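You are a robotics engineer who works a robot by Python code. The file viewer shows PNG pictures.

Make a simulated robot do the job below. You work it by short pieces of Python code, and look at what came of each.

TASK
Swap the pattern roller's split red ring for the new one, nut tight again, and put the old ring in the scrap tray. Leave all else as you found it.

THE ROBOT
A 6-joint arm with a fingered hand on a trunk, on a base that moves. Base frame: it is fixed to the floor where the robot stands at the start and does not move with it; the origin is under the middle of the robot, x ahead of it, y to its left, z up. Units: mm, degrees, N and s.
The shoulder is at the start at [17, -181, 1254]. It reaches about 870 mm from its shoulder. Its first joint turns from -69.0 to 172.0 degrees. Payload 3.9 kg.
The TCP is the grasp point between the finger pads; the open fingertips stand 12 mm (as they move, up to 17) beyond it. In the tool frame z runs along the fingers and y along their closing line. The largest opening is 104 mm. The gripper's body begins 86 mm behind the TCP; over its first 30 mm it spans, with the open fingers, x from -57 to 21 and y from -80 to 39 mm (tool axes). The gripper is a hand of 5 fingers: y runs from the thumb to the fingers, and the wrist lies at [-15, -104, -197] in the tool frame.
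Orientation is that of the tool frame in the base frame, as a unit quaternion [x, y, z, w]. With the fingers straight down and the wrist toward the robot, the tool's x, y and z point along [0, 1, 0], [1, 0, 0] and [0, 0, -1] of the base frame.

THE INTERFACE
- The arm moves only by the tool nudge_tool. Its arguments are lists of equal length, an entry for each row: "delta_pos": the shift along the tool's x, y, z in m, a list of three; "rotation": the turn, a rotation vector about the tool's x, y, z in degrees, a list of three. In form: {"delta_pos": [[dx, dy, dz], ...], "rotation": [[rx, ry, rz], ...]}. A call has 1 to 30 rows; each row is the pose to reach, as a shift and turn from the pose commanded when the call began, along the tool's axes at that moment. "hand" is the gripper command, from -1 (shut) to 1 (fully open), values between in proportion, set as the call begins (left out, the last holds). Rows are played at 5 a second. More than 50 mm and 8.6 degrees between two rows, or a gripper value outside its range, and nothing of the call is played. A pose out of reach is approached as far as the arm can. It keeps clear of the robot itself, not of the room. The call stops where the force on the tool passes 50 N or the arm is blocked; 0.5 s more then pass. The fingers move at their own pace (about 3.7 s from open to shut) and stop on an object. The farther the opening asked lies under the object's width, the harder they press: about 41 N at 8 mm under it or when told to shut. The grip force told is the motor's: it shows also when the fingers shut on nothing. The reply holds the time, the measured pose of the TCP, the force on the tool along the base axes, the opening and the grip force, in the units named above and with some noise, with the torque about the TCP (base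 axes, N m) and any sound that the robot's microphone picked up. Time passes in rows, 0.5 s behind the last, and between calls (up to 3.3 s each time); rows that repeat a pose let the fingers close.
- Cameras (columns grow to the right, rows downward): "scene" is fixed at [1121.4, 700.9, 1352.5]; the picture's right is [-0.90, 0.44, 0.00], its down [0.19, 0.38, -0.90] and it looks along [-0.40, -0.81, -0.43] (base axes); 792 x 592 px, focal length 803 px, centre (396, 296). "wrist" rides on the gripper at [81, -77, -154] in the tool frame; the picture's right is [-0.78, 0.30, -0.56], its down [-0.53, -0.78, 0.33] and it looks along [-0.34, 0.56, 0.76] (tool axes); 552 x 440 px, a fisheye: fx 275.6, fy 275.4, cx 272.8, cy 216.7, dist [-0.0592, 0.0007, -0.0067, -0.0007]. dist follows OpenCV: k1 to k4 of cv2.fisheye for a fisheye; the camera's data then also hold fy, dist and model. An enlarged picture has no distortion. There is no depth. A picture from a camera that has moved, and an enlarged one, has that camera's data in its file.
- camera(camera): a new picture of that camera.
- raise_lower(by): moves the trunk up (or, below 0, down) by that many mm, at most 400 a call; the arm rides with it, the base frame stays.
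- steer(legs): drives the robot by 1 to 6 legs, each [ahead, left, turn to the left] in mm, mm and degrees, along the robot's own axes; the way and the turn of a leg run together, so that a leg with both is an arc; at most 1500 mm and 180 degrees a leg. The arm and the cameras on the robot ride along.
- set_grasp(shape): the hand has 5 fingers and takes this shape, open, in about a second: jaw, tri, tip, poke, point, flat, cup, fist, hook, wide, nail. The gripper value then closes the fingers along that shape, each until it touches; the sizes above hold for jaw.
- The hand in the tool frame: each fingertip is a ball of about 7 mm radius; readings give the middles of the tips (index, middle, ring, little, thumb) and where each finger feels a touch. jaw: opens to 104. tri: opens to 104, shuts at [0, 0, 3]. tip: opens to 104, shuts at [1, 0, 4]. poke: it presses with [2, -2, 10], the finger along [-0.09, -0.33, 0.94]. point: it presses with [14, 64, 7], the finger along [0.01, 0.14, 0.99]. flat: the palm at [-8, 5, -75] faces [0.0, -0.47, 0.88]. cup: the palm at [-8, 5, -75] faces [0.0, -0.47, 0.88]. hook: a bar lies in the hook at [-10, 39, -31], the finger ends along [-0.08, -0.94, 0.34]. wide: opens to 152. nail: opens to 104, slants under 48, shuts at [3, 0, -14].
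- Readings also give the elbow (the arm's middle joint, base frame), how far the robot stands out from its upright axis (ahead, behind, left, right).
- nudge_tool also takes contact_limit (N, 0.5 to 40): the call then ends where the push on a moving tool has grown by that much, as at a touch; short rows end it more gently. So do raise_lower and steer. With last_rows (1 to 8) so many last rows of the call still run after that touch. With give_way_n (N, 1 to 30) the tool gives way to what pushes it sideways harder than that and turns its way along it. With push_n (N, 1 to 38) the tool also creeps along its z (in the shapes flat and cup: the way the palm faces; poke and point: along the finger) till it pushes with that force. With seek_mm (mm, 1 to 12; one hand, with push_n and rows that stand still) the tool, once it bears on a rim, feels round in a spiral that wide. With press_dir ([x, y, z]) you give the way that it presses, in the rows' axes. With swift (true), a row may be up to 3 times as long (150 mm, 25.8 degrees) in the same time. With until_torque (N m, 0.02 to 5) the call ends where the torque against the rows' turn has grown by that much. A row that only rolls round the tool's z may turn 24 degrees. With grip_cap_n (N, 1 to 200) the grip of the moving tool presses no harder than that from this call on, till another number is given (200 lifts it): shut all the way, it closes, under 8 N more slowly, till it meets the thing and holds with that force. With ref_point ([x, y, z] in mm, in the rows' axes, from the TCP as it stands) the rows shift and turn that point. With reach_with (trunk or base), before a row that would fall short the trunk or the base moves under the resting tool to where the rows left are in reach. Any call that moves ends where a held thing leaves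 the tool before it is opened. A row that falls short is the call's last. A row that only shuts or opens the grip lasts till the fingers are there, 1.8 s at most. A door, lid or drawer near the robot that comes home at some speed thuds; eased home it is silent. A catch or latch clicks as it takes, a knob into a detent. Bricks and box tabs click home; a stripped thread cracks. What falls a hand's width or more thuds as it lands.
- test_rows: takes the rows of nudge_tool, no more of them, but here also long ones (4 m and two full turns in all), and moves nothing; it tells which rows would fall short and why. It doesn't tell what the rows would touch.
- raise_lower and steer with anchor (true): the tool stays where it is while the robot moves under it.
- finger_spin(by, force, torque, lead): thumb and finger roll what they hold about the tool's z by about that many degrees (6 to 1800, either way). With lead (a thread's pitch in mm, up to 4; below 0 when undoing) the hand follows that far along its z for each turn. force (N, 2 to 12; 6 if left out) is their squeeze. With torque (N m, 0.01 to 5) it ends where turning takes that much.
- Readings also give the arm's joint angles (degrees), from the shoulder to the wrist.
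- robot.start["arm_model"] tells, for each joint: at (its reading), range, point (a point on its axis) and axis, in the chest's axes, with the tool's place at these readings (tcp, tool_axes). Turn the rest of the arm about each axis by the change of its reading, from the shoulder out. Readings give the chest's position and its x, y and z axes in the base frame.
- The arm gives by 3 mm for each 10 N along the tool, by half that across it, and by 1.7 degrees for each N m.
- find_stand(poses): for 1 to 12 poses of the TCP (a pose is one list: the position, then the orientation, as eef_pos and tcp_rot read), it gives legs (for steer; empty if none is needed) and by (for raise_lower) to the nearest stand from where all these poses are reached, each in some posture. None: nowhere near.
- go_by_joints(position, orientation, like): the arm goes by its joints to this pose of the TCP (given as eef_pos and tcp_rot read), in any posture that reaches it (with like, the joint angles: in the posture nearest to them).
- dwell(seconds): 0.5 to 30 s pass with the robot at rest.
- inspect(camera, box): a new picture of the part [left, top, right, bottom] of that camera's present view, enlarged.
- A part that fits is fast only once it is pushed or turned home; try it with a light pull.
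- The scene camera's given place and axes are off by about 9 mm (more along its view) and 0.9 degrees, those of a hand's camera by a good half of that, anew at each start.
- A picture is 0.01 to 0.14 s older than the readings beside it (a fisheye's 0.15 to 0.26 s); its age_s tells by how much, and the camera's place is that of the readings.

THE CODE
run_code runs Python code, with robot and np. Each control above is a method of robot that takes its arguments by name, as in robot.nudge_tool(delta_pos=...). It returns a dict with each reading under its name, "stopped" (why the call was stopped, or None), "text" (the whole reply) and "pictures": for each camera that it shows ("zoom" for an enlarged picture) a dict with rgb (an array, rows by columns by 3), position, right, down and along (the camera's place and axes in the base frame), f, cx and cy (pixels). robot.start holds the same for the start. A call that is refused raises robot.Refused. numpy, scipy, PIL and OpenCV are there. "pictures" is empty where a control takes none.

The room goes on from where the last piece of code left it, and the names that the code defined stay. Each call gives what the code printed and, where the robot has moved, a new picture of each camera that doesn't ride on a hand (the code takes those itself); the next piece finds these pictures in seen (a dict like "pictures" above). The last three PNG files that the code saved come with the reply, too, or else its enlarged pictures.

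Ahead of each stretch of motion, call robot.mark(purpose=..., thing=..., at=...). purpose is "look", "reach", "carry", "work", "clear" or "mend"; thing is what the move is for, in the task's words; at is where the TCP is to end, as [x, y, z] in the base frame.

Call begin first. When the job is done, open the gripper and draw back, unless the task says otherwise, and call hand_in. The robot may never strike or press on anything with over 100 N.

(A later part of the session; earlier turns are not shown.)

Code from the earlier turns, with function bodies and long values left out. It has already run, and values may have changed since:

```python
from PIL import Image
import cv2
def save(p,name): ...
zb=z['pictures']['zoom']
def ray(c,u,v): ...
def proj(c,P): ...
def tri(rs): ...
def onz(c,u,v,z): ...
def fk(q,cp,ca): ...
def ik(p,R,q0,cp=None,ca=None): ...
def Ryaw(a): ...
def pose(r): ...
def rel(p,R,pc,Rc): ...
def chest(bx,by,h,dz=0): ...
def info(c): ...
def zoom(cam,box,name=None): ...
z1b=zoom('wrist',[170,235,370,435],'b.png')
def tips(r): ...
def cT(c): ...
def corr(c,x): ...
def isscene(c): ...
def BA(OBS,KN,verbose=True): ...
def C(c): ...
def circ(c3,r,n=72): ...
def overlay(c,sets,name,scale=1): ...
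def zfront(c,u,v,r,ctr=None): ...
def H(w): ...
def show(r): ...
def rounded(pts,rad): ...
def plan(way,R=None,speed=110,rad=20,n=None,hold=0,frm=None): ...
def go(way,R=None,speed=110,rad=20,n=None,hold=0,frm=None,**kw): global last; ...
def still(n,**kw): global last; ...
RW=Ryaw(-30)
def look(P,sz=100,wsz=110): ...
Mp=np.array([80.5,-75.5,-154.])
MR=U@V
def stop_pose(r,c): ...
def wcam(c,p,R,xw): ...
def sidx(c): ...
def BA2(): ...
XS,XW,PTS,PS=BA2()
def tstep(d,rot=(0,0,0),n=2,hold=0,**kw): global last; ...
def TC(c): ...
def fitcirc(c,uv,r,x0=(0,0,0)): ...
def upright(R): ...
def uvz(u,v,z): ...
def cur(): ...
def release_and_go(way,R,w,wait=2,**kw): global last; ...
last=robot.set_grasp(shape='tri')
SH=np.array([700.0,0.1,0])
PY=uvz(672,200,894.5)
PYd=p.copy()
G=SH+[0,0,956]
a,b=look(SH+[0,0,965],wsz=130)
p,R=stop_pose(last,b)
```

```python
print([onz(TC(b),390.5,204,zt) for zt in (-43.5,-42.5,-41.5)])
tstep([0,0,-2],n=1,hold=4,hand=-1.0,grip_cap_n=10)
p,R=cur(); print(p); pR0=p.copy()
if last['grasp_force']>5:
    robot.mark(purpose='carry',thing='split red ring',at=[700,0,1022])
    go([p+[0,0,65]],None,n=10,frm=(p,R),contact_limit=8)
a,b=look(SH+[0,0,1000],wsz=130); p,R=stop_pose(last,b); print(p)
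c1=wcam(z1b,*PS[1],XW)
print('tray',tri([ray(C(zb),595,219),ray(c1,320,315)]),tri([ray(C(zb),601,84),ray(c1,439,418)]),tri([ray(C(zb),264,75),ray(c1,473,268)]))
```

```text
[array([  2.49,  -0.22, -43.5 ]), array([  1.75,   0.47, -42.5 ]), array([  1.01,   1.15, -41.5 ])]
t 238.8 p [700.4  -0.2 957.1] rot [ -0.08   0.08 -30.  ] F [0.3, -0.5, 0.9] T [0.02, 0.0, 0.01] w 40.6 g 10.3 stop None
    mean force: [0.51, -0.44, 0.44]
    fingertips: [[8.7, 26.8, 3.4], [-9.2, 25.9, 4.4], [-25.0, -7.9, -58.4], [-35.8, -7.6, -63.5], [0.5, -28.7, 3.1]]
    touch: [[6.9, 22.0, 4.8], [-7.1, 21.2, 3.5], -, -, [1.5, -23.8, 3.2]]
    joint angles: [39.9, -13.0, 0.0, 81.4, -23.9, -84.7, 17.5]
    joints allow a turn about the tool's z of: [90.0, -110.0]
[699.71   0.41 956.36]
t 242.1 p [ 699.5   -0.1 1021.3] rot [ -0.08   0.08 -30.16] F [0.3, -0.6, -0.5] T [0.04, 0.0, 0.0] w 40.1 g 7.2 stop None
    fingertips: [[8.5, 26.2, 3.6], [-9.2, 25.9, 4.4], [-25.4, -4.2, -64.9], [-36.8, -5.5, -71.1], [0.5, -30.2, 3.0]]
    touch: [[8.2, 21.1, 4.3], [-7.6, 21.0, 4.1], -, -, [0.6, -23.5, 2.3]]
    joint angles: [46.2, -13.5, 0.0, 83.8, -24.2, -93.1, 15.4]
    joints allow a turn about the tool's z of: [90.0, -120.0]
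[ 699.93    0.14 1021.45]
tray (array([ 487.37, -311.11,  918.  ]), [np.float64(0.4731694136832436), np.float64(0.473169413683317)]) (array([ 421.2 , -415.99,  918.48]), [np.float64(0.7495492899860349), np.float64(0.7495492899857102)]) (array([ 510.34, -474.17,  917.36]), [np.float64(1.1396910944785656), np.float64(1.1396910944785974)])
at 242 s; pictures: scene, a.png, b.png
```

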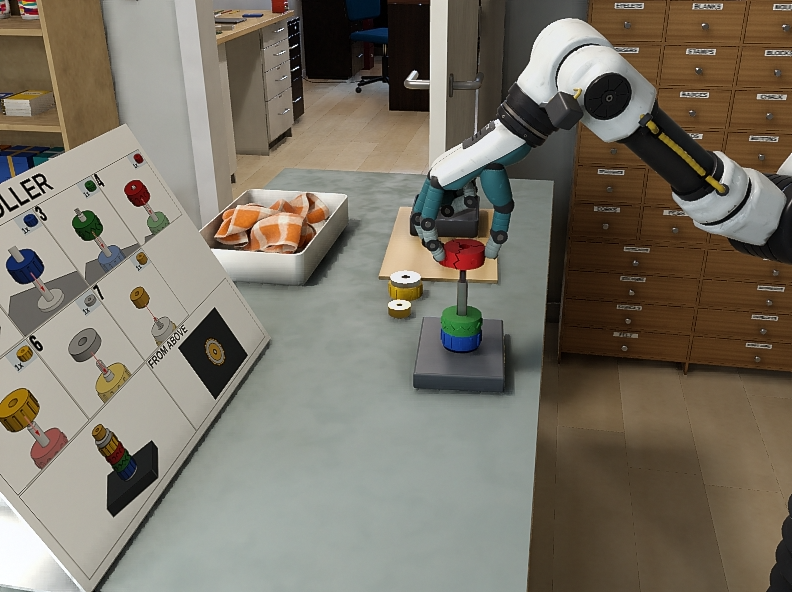

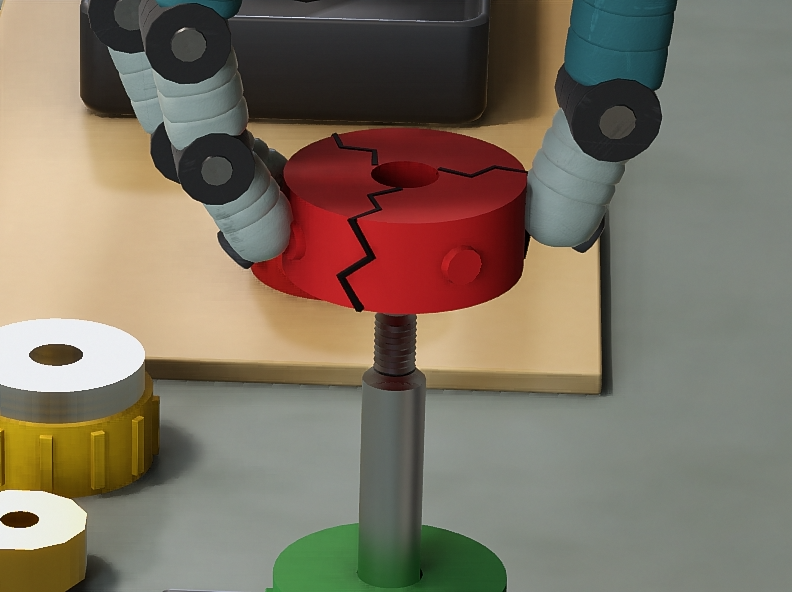

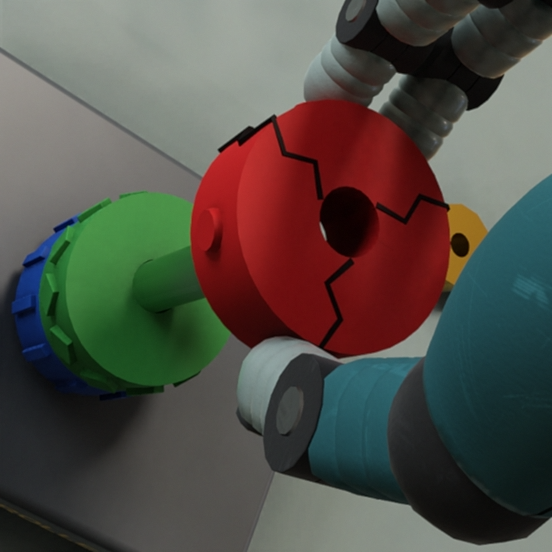

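```python
bR1=b; aR1=a
PT_=np.array([499,-392.5,904.]); RT=Ryaw(-78)
D,A=plan([[PT_[0],PT_[1],1005],PT_+[0,0,7]],RT,n=21,rad=70,frm=(p,R))
t=robot.test_rows(delta_pos=D,rotation=A)['text']; print(t)
print(ik(PT_,RT,last['joint angles'],last['chest position'],last['chest axes']))
if t.startswith('every'):
    robot.mark(purpose='carry',thing='split red ring',at=list(PT_))
    last=robot.nudge_tool(delta_pos=D,rotation=A); show(last)
    a,b=look(PT_,wsz=220); p,R=stop_pose(last,b); print(p)
```

```text
every row is in reach
fingertips at the last pose, as now bent (base frame): [[515.0, -417.0, 909.0], [497.0, -421.0, 909.0], [475.0, -395.0, 978.0], [463.0, -397.0, 984.0], [494.0, -365.0, 910.0]]
(array([ 31.02,  35.87,   0.  ,  68.82,   1.9 , -79.12,  53.26]), np.float64(2.1972496741573487e-10))
t 246.8 p [ 501.7 -394.2  912.3] rot [ -0.09  -0.44 -77.71] F [0.7, 0.3, -1.2] T [0.0, 0.0, -0.03] w 39.3 g 7.4 stop None
    fingertips: [[8.5, 26.2, 3.6], [-9.2, 25.9, 4.4], [-25.4, -4.2, -64.9], [-36.8, -5.5, -71.1], [0.5, -30.2, 3.0]]
    touch: [[8.7, 21.5, 3.8], [-8.1, 21.1, 3.3], -, -, [0.4, -23.5, 2.8]]
    joint angles: [31.1, 36.2, 0.0, 70.9, 2.0, -80.8, 53.0]
    joints allow a turn about the tool's z of: [50.0, -90.0]
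[ 502.14 -393.82  912.64]
at 247 s; pictures: scene, a.png, b.png
```

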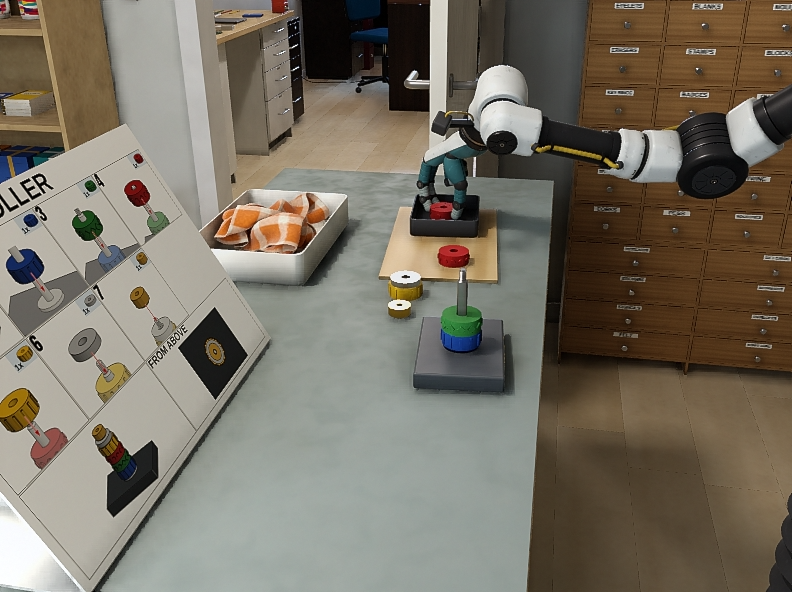

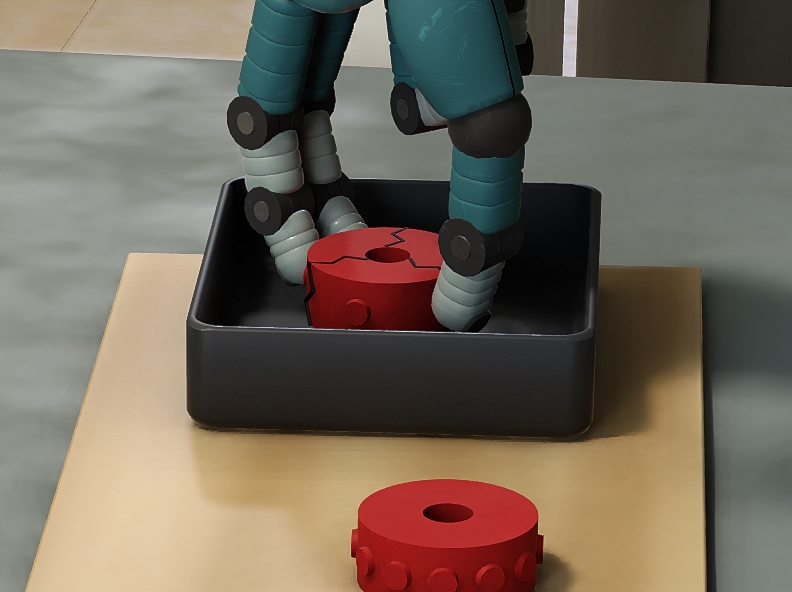

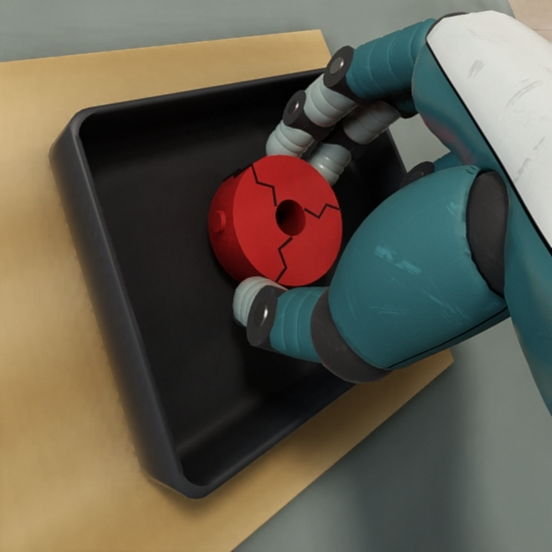

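```python
tstep([0,0,14],n=6,contact_limit=2.5)
p,R=cur(); print(p)
if last['stopped']:
    robot.mark(purpose='clear',thing='split red ring',at=list(p+[0,0,40]))
    release_and_go([p+[0,0,40]],None,54,wait=3,n=3)
    p,R=cur(); G=np.array([567.1,-247.4,900.5])
    robot.mark(purpose='reach',thing='new red ring',at=list(G))
    go([[p[0],p[1],960],[G[0],G[1],955],G],RW,n=12,rad=[15,35],hold=1,frm=(p,R),hand=H(62))
    a,b=look(G,wsz=130); p,R=stop_pose(last,b); print(p)
```

```text
t 248.4 p [ 500.9 -395.1  904.7] rot [ -0.09  -0.26 -77.6 ] F [0.0, 0.4, 0.9] T [0.0, 0.02, 0.02] w 39.3 g 8.9 stop stopped in row 6: the force on the tool changed by as much as was asked; the commanded pose now lies on the row's line, as far along as the tool got
    fingertips: [[8.5, 26.2, 3.6], [-9.2, 25.9, 4.4], [-25.4, -4.2, -64.9], [-36.8, -5.5, -71.1], [0.3, -28.7, 3.4]]
    touch: [[8.1, 21.4, 3.0], [-7.1, 21.0, 3.4], -, -, [1.3, -23.7, 3.5]]
    joint angles: [30.8, 35.9, 0.0, 70.0, 1.8, -79.6, 53.2]
    joints allow a turn about the tool's z of: [50.0, -90.0]
    stopped in row 6: the force on the tool changed by as much as was asked; the commanded pose now lies on the row's line, as far along as the tool got
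[ 501.49 -394.8   905.15]
t 250.6 p [ 500.9 -393.7  944.6] rot [ -0.18  -0.35 -77.6 ] F [0.3, -0.1, -0.4] T [-0.02, 0.04, 0.0] w 54.2 g 0.1 stop None
    fingertips: [[9.4, 34.5, 4.5], [-9.3, 34.4, 3.9], [-25.1, -7.6, -54.5], [-37.0, -7.6, -61.8], [0.7, -35.3, 3.1]]
    joint angles: [32.8, 37.6, 0.0, 73.7, 3.1, -85.0, 51.7]
    joints allow a turn about the tool's z of: [60.0, -100.0]
t 253.4 p [ 566.3 -247.7  899.5] rot [  0.08   0.25 -30.15] F [0.0, 0.0, -0.4] T [-0.01, -0.01, 0.02] w 60.9 g 0.1 stop None
    fingertips: [[9.8, 38.5, 4.4], [-8.7, 37.9, 4.8], [-25.1, -7.6, -54.5], [-37.0, -7.6, -61.8], [-0.1, -39.5, 2.9]]
    joint angles: [23.2, 29.9, 0.0, 91.0, 18.7, -77.4, 17.5]
    joints allow a turn about the tool's z of: [120.0, -90.0]
[ 566.63 -246.83  900.06]
at 253 s; pictures: scene, a.png, b.png
```

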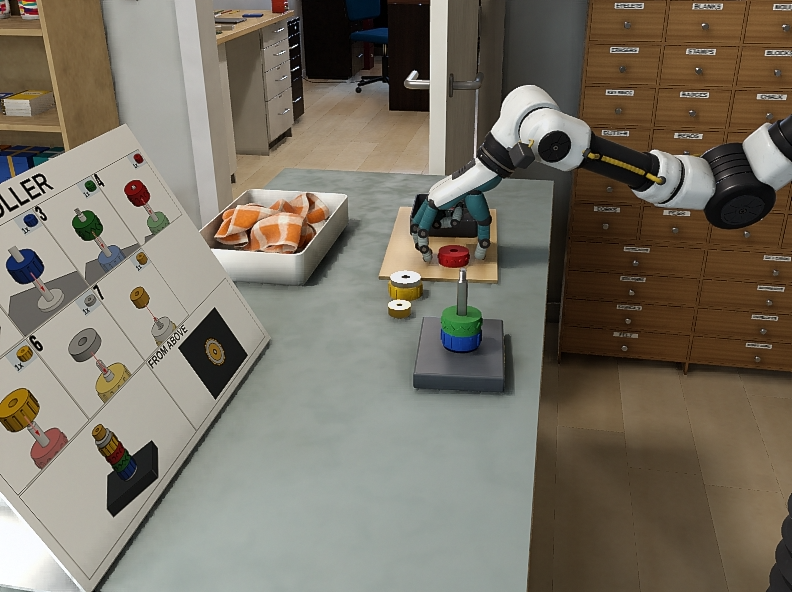

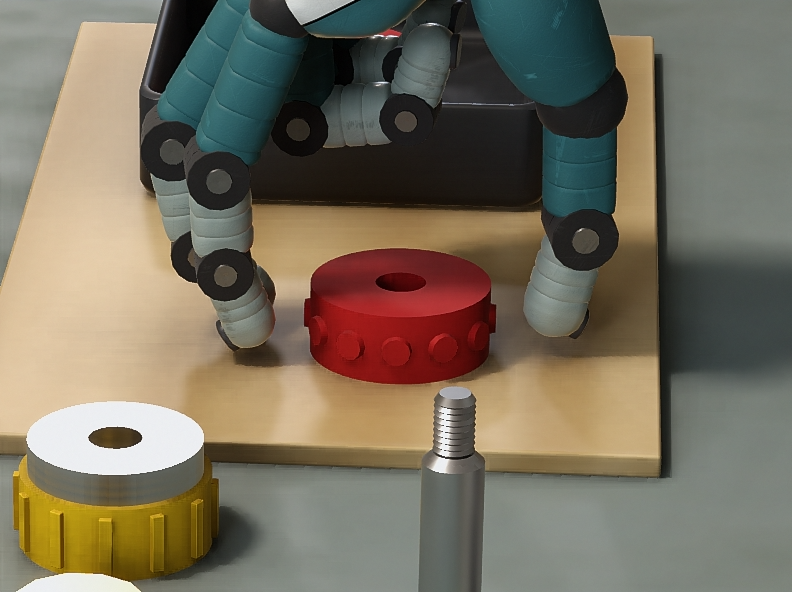

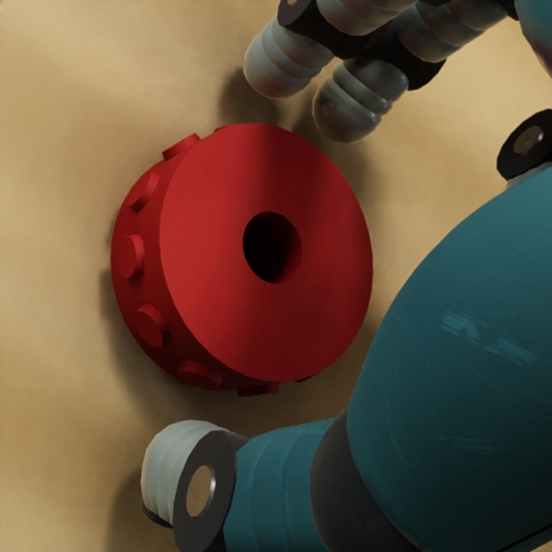

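```python
print('new',[onz(TC(b),272,247,zt) for zt in (-6,-5,-4,-3)])
print('old held',[onz(TC(bR1),349,221.5,zt) for zt in (-4.5,-3.5,-2.5)])
P,e=tri([ray(C(a),401,282),ray(wcam(b,p,R,XW),272,247)]); print(P,e,R.T@(P-p))
```

```text
new [array([ 3.26, -1.54, -6.  ]), array([ 2.72, -1.03, -5.  ]), array([ 2.17, -0.53, -4.  ]), array([ 1.63, -0.03, -3.  ])]
old held [array([ 1.93, -1.12, -4.5 ]), array([ 1.38, -0.62, -3.5 ]), array([ 0.84, -0.11, -2.5 ])]
[ 567.76 -244.65  905.57] [np.float64(1.054243660160548), np.float64(1.0542436601606122)] [ 2.45 -0.14 -5.5 ]
at 253 s; pictures: none, as the robot has not moved
```

```python
tstep([1.3,-0.3,-0.8],n=1,hold=4,hand=-1.0,grip_cap_n=10)
p,R=cur(); print(p)
a,b=look(p,wsz=130); bN0=b; save(b,'c.png')
if last['grasp_force']>5 and last['gripper_width']>35:
    robot.mark(purpose='carry',thing='new red ring',at=[700,0,956])
    go([[p[0],p[1],1035],SH+[0,0,1035],SH+[0,0,1019]],RW,n=18,rad=[90,14],hold=1,frm=(p,R))
    a,b=look(SH+[0,0,1000],wsz=130); p,R=stop_pose(last,b); print(p)
```

```text
t 254.8 p [ 567.8 -246.8  901. ] rot [  0.25   0.25 -30.25] F [0.2, -0.2, 1.0] T [0.04, -0.01, -0.01] w 40.2 g 9.6 stop None
    mean force: [0.0, 0.09, 0.05]
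    fingertips: [[8.2, 27.0, 4.0], [-9.1, 26.6, 4.5], [-24.6, -7.0, -57.6], [-35.2, -7.8, -63.7], [-0.4, -29.2, 3.4]]
    touch: [[8.4, 21.5, 4.4], [-8.0, 21.6, 4.0], -, -, [0.9, -23.8, 3.4]]
    joint angles: [23.3, 29.7, 0.0, 91.1, 18.5, -77.6, 17.6]
    joints allow a turn about the tool's z of: [120.0, -90.0]
[ 567.27 -246.17  900.91]
t 258.8 p [ 699.5   -1.1 1019.5] rot [  0.08  -0.08 -29.74] F [-0.6, -0.6, -0.4] T [-0.02, 0.0, -0.02] w 40.0 g 6.5 stop None
    fingertips: [[9.2, 26.5, 4.1], [-9.1, 25.4, 4.3], [-25.3, -4.9, -64.9], [-37.3, -6.4, -71.8], [-0.4, -29.2, 3.4]]
    touch: [[8.7, 20.8, 4.5], [-6.6, 20.8, 4.3], -, -, [0.8, -23.4, 2.9]]
    joint angles: [45.7, -13.4, 0.0, 84.2, -23.8, -92.7, 15.2]
    joints allow a turn about the tool's z of: [90.0, -120.0]
[ 699.62   -0.51 1018.45]
at 259 s; pictures: scene, c.png, a.png, b.png
```

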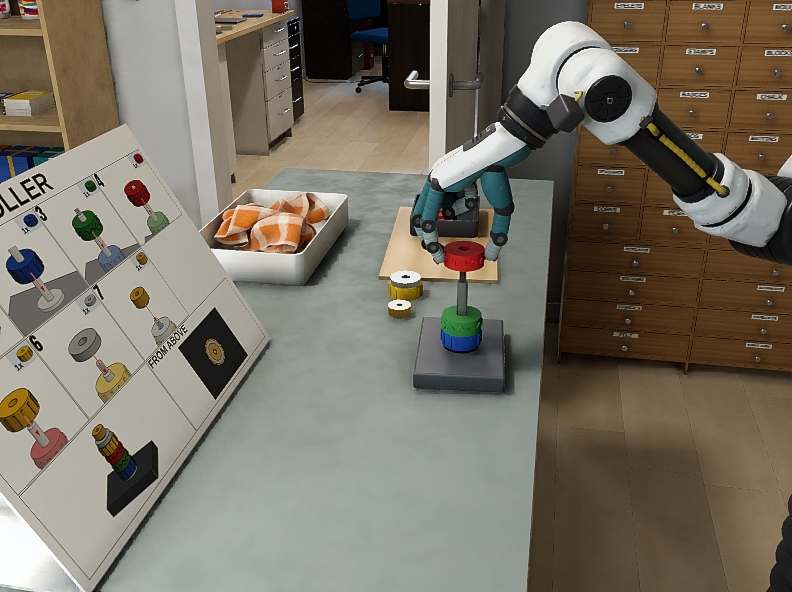

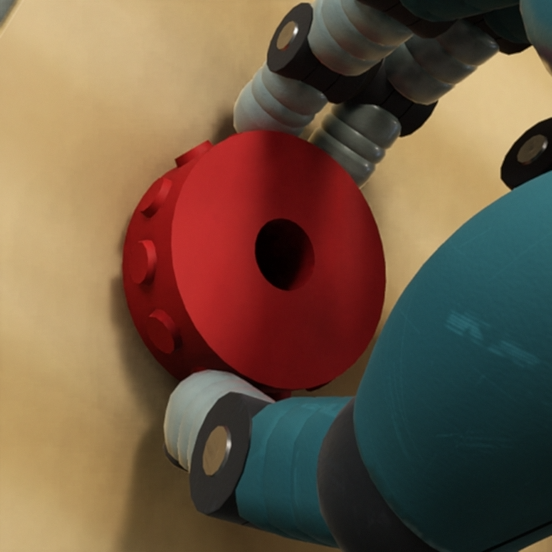

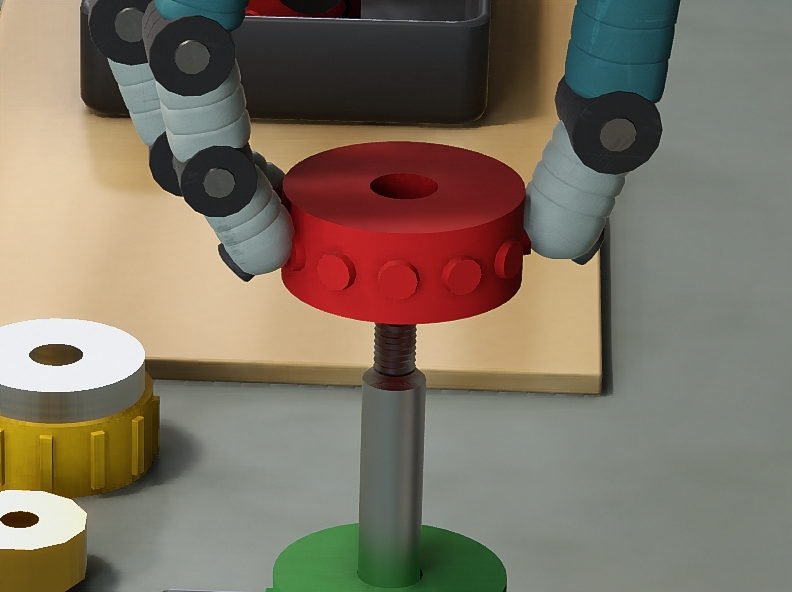

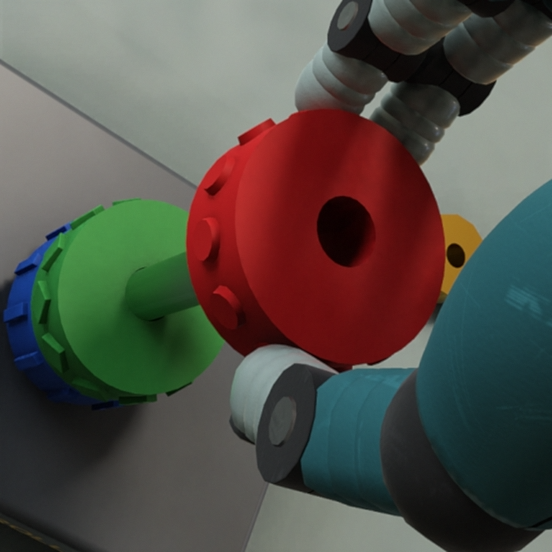

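```python
def relhole(a,ua,b,ub,ref_uv,ref_z,r=None):
    pc,Rc=cT(b); Rm=Rc@MR.T; pm=pc-Rm@Mp
    cw=wcam(b,pm,Rm,XW); o,d=ray(cw,*ref_uv); Pr=SH+[0,0,ref_z]
    sh=(Pr-o)-d*((Pr-o)@d); cw['position']=cw['position']+sh
    P,e=tri([ray(C(a),*ua),ray(cw,*ub)])
    return RW.T@(P-SH),round(e[0],2),sh
def ell(c,mask_fn,name=None):
    pass
print('old',relhole(aR1,(405,174),bR1,(349,221.5),(154,285),942))
print('new',relhole(a,(404,186),b,(346,231.5),(146,293),942))
cw=wcam(b,p,R,XW)
im=cv2.resize(np.asarray(b['rgb']).astype(np.uint8),None,fx=2,fy=2,interpolation=cv2.INTER_CUBIC)
for s,col in [(circ(SH+[0,0,942],22.5),(255,255,255)),(circ(SH+[0,0,942],6.1,24),(255,255,255)),(circ(SH+[0,0,1023],22.5),(0,255,255)),(circ(SH+[0,0,1023],6.2,24),(0,255,255))]:
    for u,v in proj(cw,s): cv2.circle(im,(int(round(2*u)),int(round(2*v))),1,col,-1)
Image.fromarray(im).save('b.png')
overlay(a,[circ(SH+[0,0,1023],22.5),circ(SH+[0,0,1005],22.5),circ(SH+[0,0,983],6,24),circ(SH+[0,0,942],22.5)],'a.png')
```

```text
old (array([    0.57,    -0.94, -1025.37]), np.float64(0.02), array([-1.44, -0.99,  0.31]))
new (array([   -1.27,    -0.62, -1022.4 ]), np.float64(0.27), array([-0.75, -1.97,  0.84]))
at 259 s; pictures: b.png, a.png
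```

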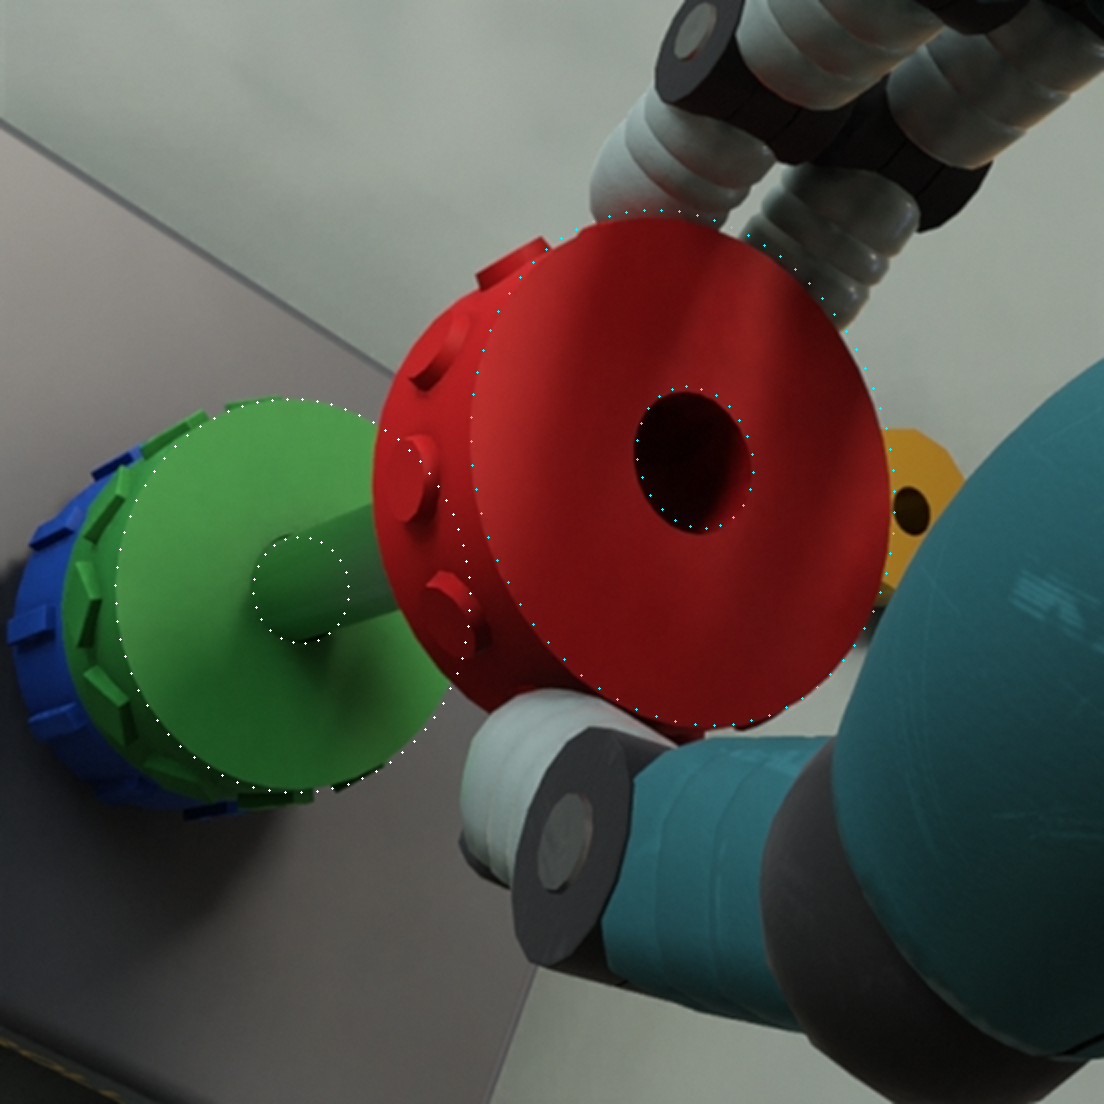

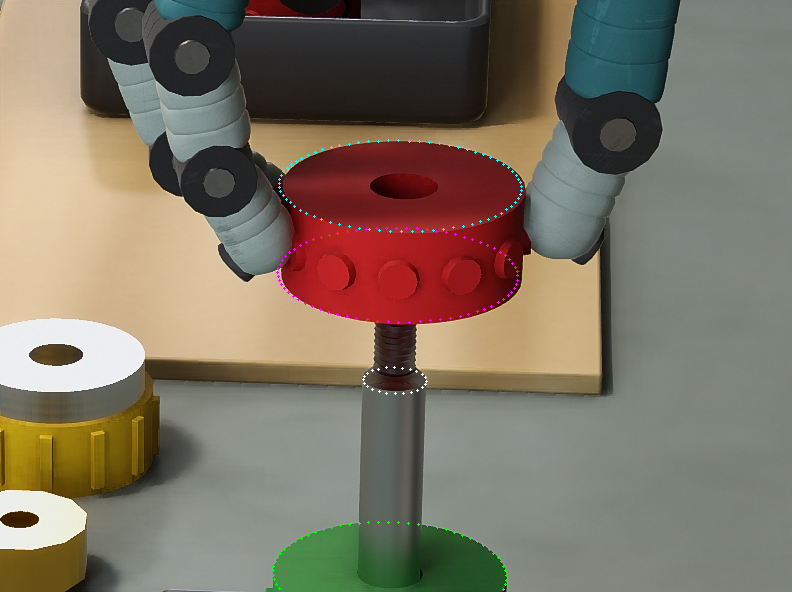

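```python
robot.mark(purpose='carry',thing='new red ring',at=[700,0,955.5])
def down(dxy,dz,step=5,**kw):
    global last
    p,R=cur(); n=int(np.ceil(dz/step)); D=[]
    for k in range(1,n+1):
        d=R.T@np.array([0,0,-dz*k/n])+np.array([dxy[0],dxy[1],0]); D.append([float(x)/1000 for x in d])
    last=robot.nudge_tool(delta_pos=D,rotation=[[0,0,0]]*n,**kw); show(last)
down((0,0.5),66,contact_limit=5)
a,b=look(SH+[0,0,970],wsz=130); p,R=stop_pose(last,b); print(p)
```

```text
t 262.4 p [699.4  -0.1 958.4] rot [  0.16  -0.16 -29.84] F [0.5, -1.4, 0.8] T [0.0, 0.05, -0.02] w 39.6 g 9.0 stop stopped in row 14: the force on the tool changed by as much as was asked; the commanded pose now lies on the row's line, as far along as the tool got
    fingertips: [[9.2, 26.5, 4.1], [-9.1, 25.4, 4.3], [-25.3, -4.9, -64.9], [-37.3, -6.4, -71.8], [-0.3, -30.4, 3.2]]
    touch: [[7.3, 21.1, 4.0], [-8.6, 21.0, 3.8], -, -, [0.9, -24.0, 2.7]]
    joint angles: [39.9, -12.9, 0.0, 81.4, -23.5, -84.6, 17.3]
    joints allow a turn about the tool's z of: [90.0, -110.0]
    stopped in row 14: the force on the tool changed by as much as was asked; the commanded pose now lies on the row's line, as far along as the tool got
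[699.97  -0.07 957.85]
at 262 s; pictures: scene, a.png, b.png
```

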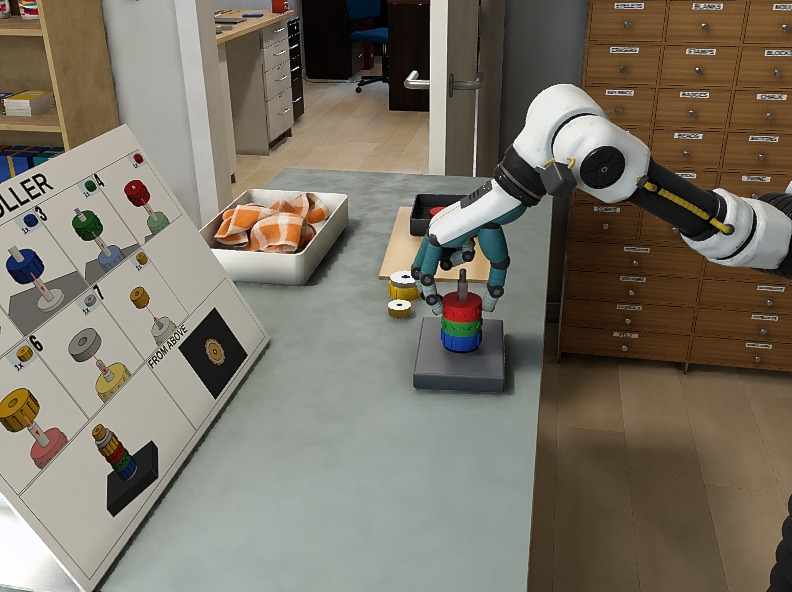

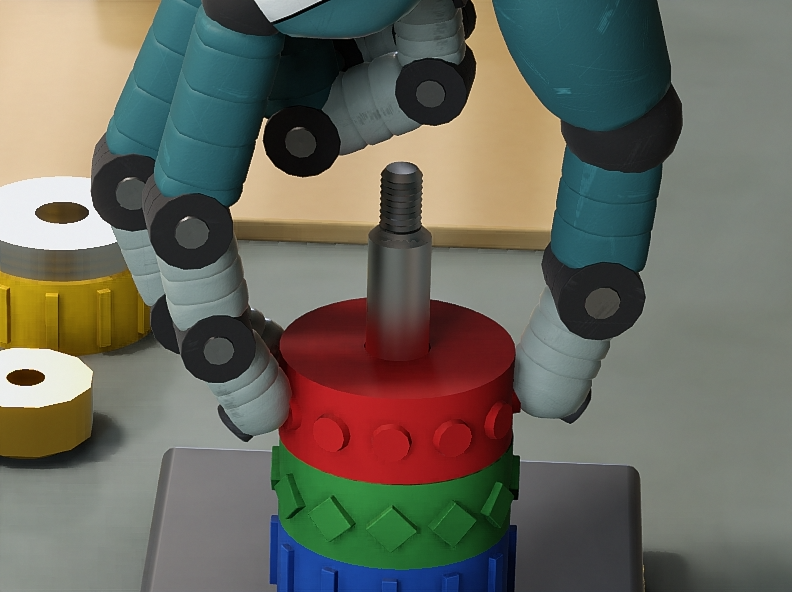

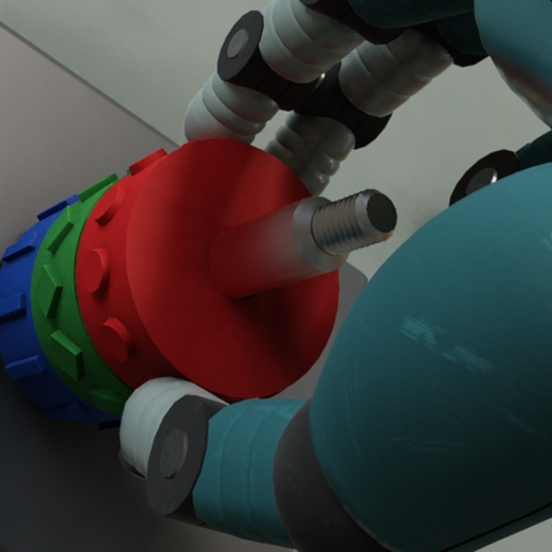

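```python
robot.mark(purpose='clear',thing='new red ring',at=[700,0,1016])
release_and_go([SH+[0,0,1016]],RW,62,wait=3,n=4)
p,R=cur(); G=PYd+[0,0,0.7]
robot.mark(purpose='reach',thing='yellow ring and washer',at=list(G))
go([[G[0],G[1],1022],G],RW,n=14,rad=85,hold=1,frm=(p,R))
a,b=look(G,wsz=130); p,R=stop_pose(last,b); print(p,R.T@(PYd-p))
zoom('scene',[396,260,528,360],'c.png')
```

```text
t 265.1 p [ 699.    -0.2 1014.9] rot [ -0.25  -0.25 -30.41] F [-0.4, -0.7, -0.2] T [0.02, -0.03, -0.03] w 62.7 g 0.1 stop None
    fingertips: [[8.9, 37.5, 4.1], [-8.5, 37.4, 4.1], [-25.3, -7.2, -55.9], [-36.4, -8.4, -62.1], [0.3, -39.1, 3.4]]
    joint angles: [45.3, -13.6, 0.0, 83.7, -24.6, -92.1, 15.6]
    joints allow a turn about the tool's z of: [90.0, -120.0]
t 268.4 p [ 676.5 -193.5  893.6] rot [ -0.16   0.16 -30.  ] F [0.3, -0.1, -0.5] T [0.02, 0.0, 0.0] w 62.7 g 0.0 stop None
    fingertips: [[8.9, 37.5, 4.1], [-8.5, 37.4, 4.1], [-25.3, -7.2, -55.9], [-36.4, -8.4, -62.1], [0.3, -39.1, 3.4]]
    joint angles: [40.3, 12.5, 0.0, 68.7, 1.6, -71.7, 13.1]
    joints allow a turn about the tool's z of: [70.0, -60.0]
[ 675.94 -193.32  893.16] [-0.26 -1.24 -0.54]
at 268 s; pictures: scene, a.png, b.png, c.png
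```

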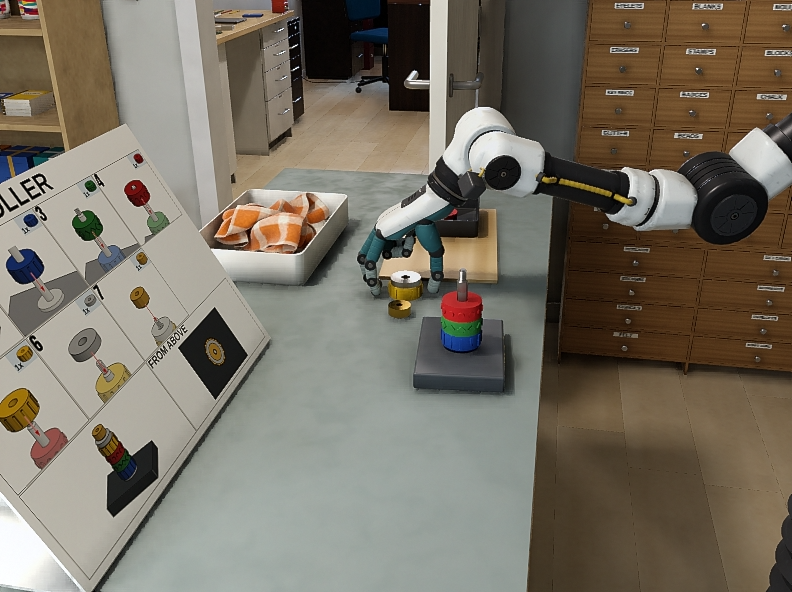

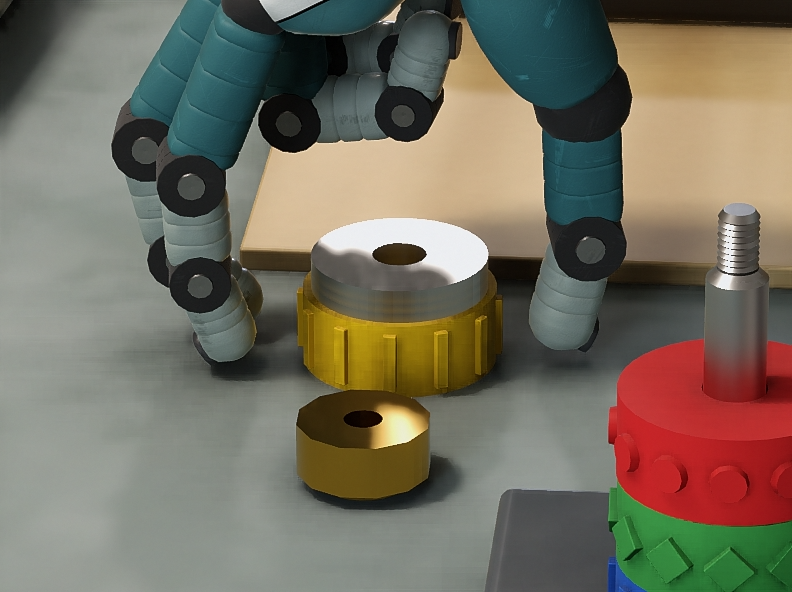

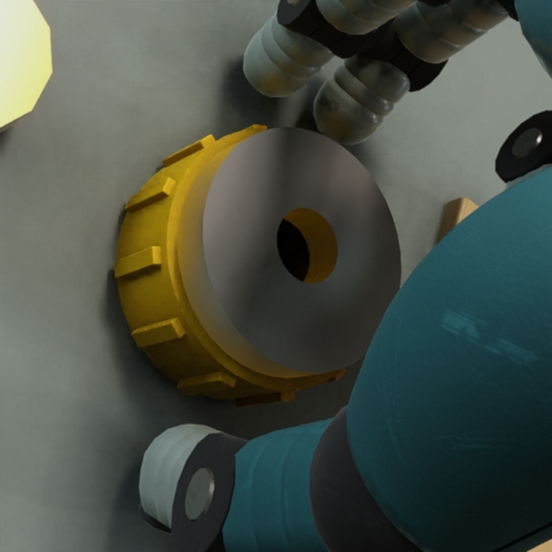

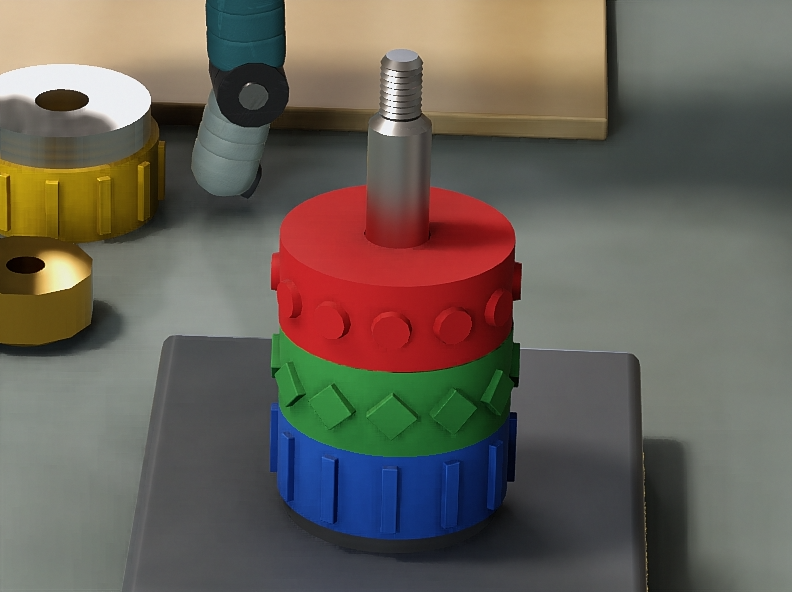

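```python
tstep([0,-1.2,-0.8],n=1,hold=4,hand=-1.0,grip_cap_n=10)
p,R=cur(); print(p)
if last['grasp_force']>5 and last['gripper_width']>35:
    robot.mark(purpose='carry',thing='yellow ring and washer',at=[700,0,974])
    go([[p[0],p[1],1035],SH+[0,0,1035],SH+[0,0,1019]],RW,n=18,rad=[80,14],hold=1,frm=(p,R))
    a,b=look(SH+[0,0,1005],wsz=130); p,R=stop_pose(last,b); print(p)
def ovw(b,p,R,sets,name):
    cw=wcam(b,p,R,XW); im=cv2.resize(np.asarray(b['rgb']).astype(np.uint8),None,fx=2,fy=2,interpolation=cv2.INTER_CUBIC)
    for s in sets:
        for u,v in proj(cw,s): cv2.circle(im,(int(round(2*u)),int(round(2*v))),1,(0,255,255),-1)
    Image.fromarray(im).save(name)
zt=p[2]+11.6
ovw(b,p,R,[circ(SH+[0,0,960],22.5),circ(SH+[0,0,zt],20.3),circ(SH+[0,0,zt],6.2,24)],'b.png')
overlay(a,[circ(SH+[0,0,zt],20.3),circ(SH+[0,0,zt-26],22.5),circ(SH+[0,0,983],6,24)],'a.png')
```

```text
t 269.9 p [ 674.7 -192.5  895.1] rot [ -0.16   0.16 -30.  ] F [0.0, 0.5, 0.4] T [0.02, 0.01, -0.01] w 40.5 g 10.2 stop None
    mean force: [0.17, 0.05, 0.0]
    fingertips: [[8.9, 26.4, 3.9], [-8.8, 26.5, 4.3], [-24.9, -7.3, -57.7], [-36.3, -7.9, -64.4], [0.6, -27.9, 3.0]]
    touch: [[7.5, 20.7, 3.8], [-6.8, 21.4, 4.2], -, -, [0.7, -23.9, 3.4]]
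    joint angles: [40.0, 12.4, 0.0, 69.4, 1.5, -72.1, 13.2]
    joints allow a turn about the tool's z of: [70.0, -60.0]
[ 674.52 -192.09  894.81]
t 274.0 p [ 700.8   -0.7 1019.5] rot [  0.16   0.16 -29.74] F [-0.8, -0.4, -0.4] T [0.01, 0.03, -0.01] w 39.7 g 9.2 stop None
    fingertips: [[8.9, 26.4, 3.9], [-8.8, 24.7, 4.3], [-25.3, -4.0, -66.3], [-37.3, -6.2, -71.1], [0.6, -27.9, 3.0]]
    touch: [[8.4, 21.5, 4.1], [-6.4, 21.2, 3.7], -, -, [1.2, -24.1, 3.2]]
    joint angles: [46.1, -13.1, 0.0, 83.6, -23.4, -93.1, 15.2]
    joints allow a turn about the tool's z of: [90.0, -110.0]
[ 700.44   -0.78 1019.98]
at 274 s; pictures: scene, b.png, a.png
```

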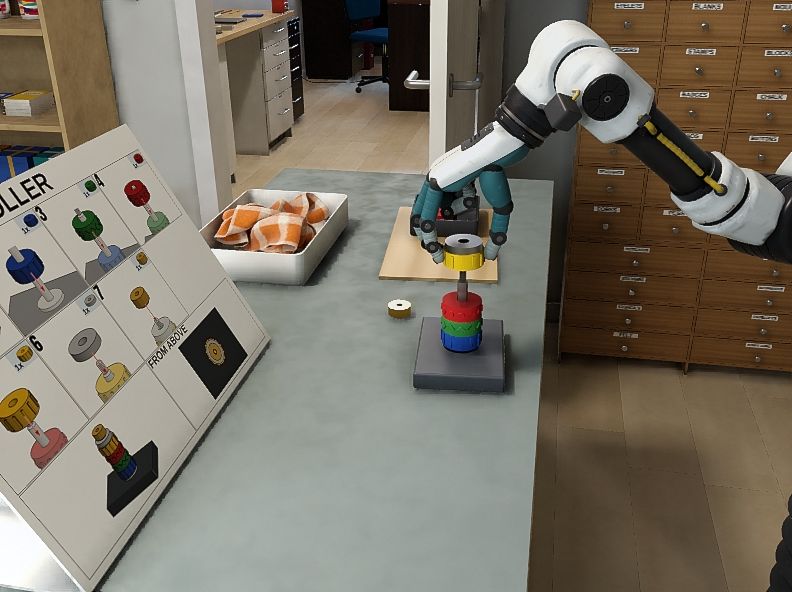

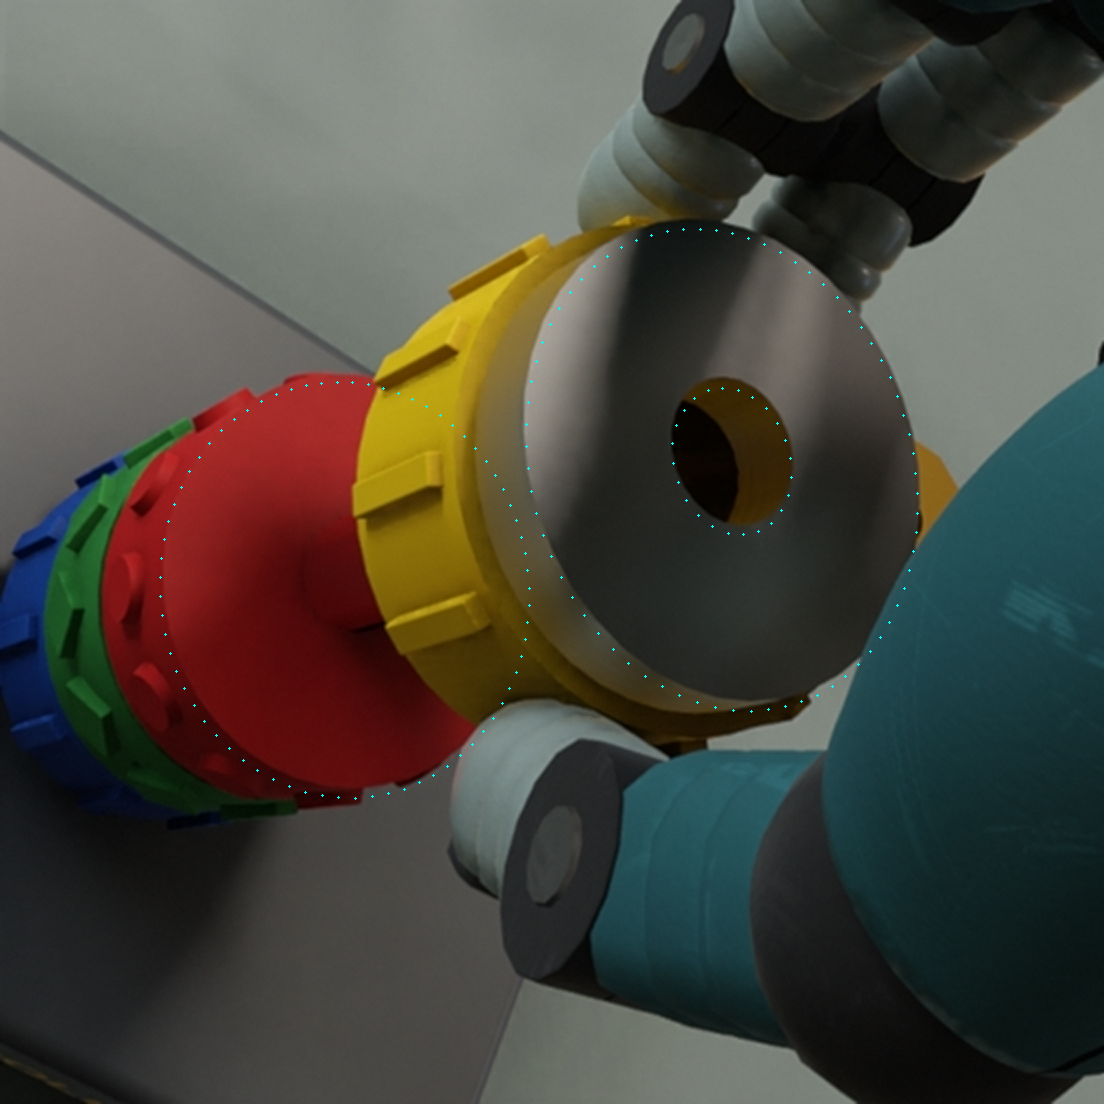

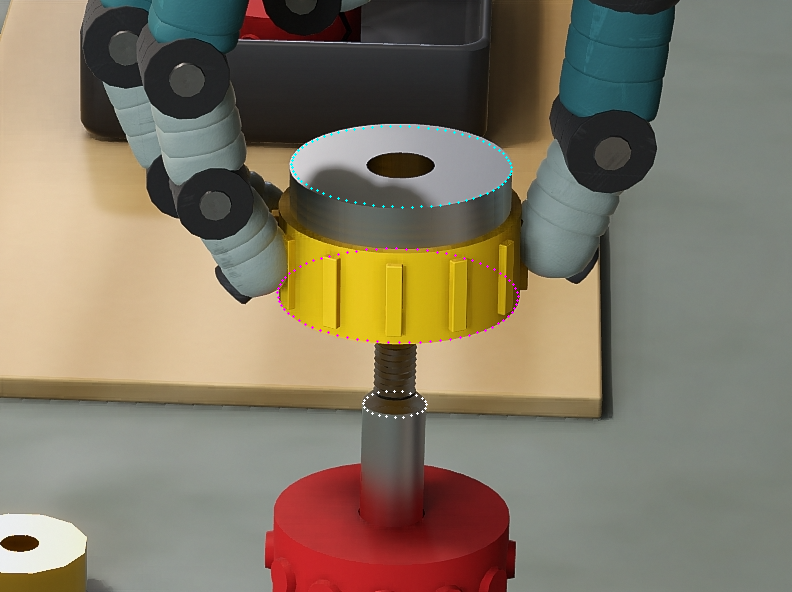

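```python
down((0,0),49,step=4.5,contact_limit=5)
a,b=look(SH+[0,0,978],wsz=130); p,R=stop_pose(last,b); print(p)
overlay(a,[circ(SH+[0,0,986],20.3),circ(SH+[0,0,960],22.5)],'a.png')
```

```text
t 276.6 p [699.6  -1.4 974. ] rot [  0.25   0.08 -29.74] F [0.6, 0.2, 2.9] T [-0.02, -0.03, -0.02] w 39.7 g 9.9 stop None
    fingertips: [[8.9, 26.4, 3.9], [-8.1, 25.2, 3.2], [-25.3, -4.0, -66.3], [-37.3, -6.2, -71.1], [0.6, -27.9, 3.0]]
    touch: [[8.6, 20.7, 4.1], [-7.5, 20.7, 2.9], -, -, [0.7, -24.1, 3.4]]
    joint angles: [41.5, -12.9, 0.0, 82.2, -23.3, -86.9, 16.7]
    joints allow a turn about the tool's z of: [90.0, -110.0]
[700.12  -0.19 973.29]
at 277 s; pictures: scene, b.png, a.png
```

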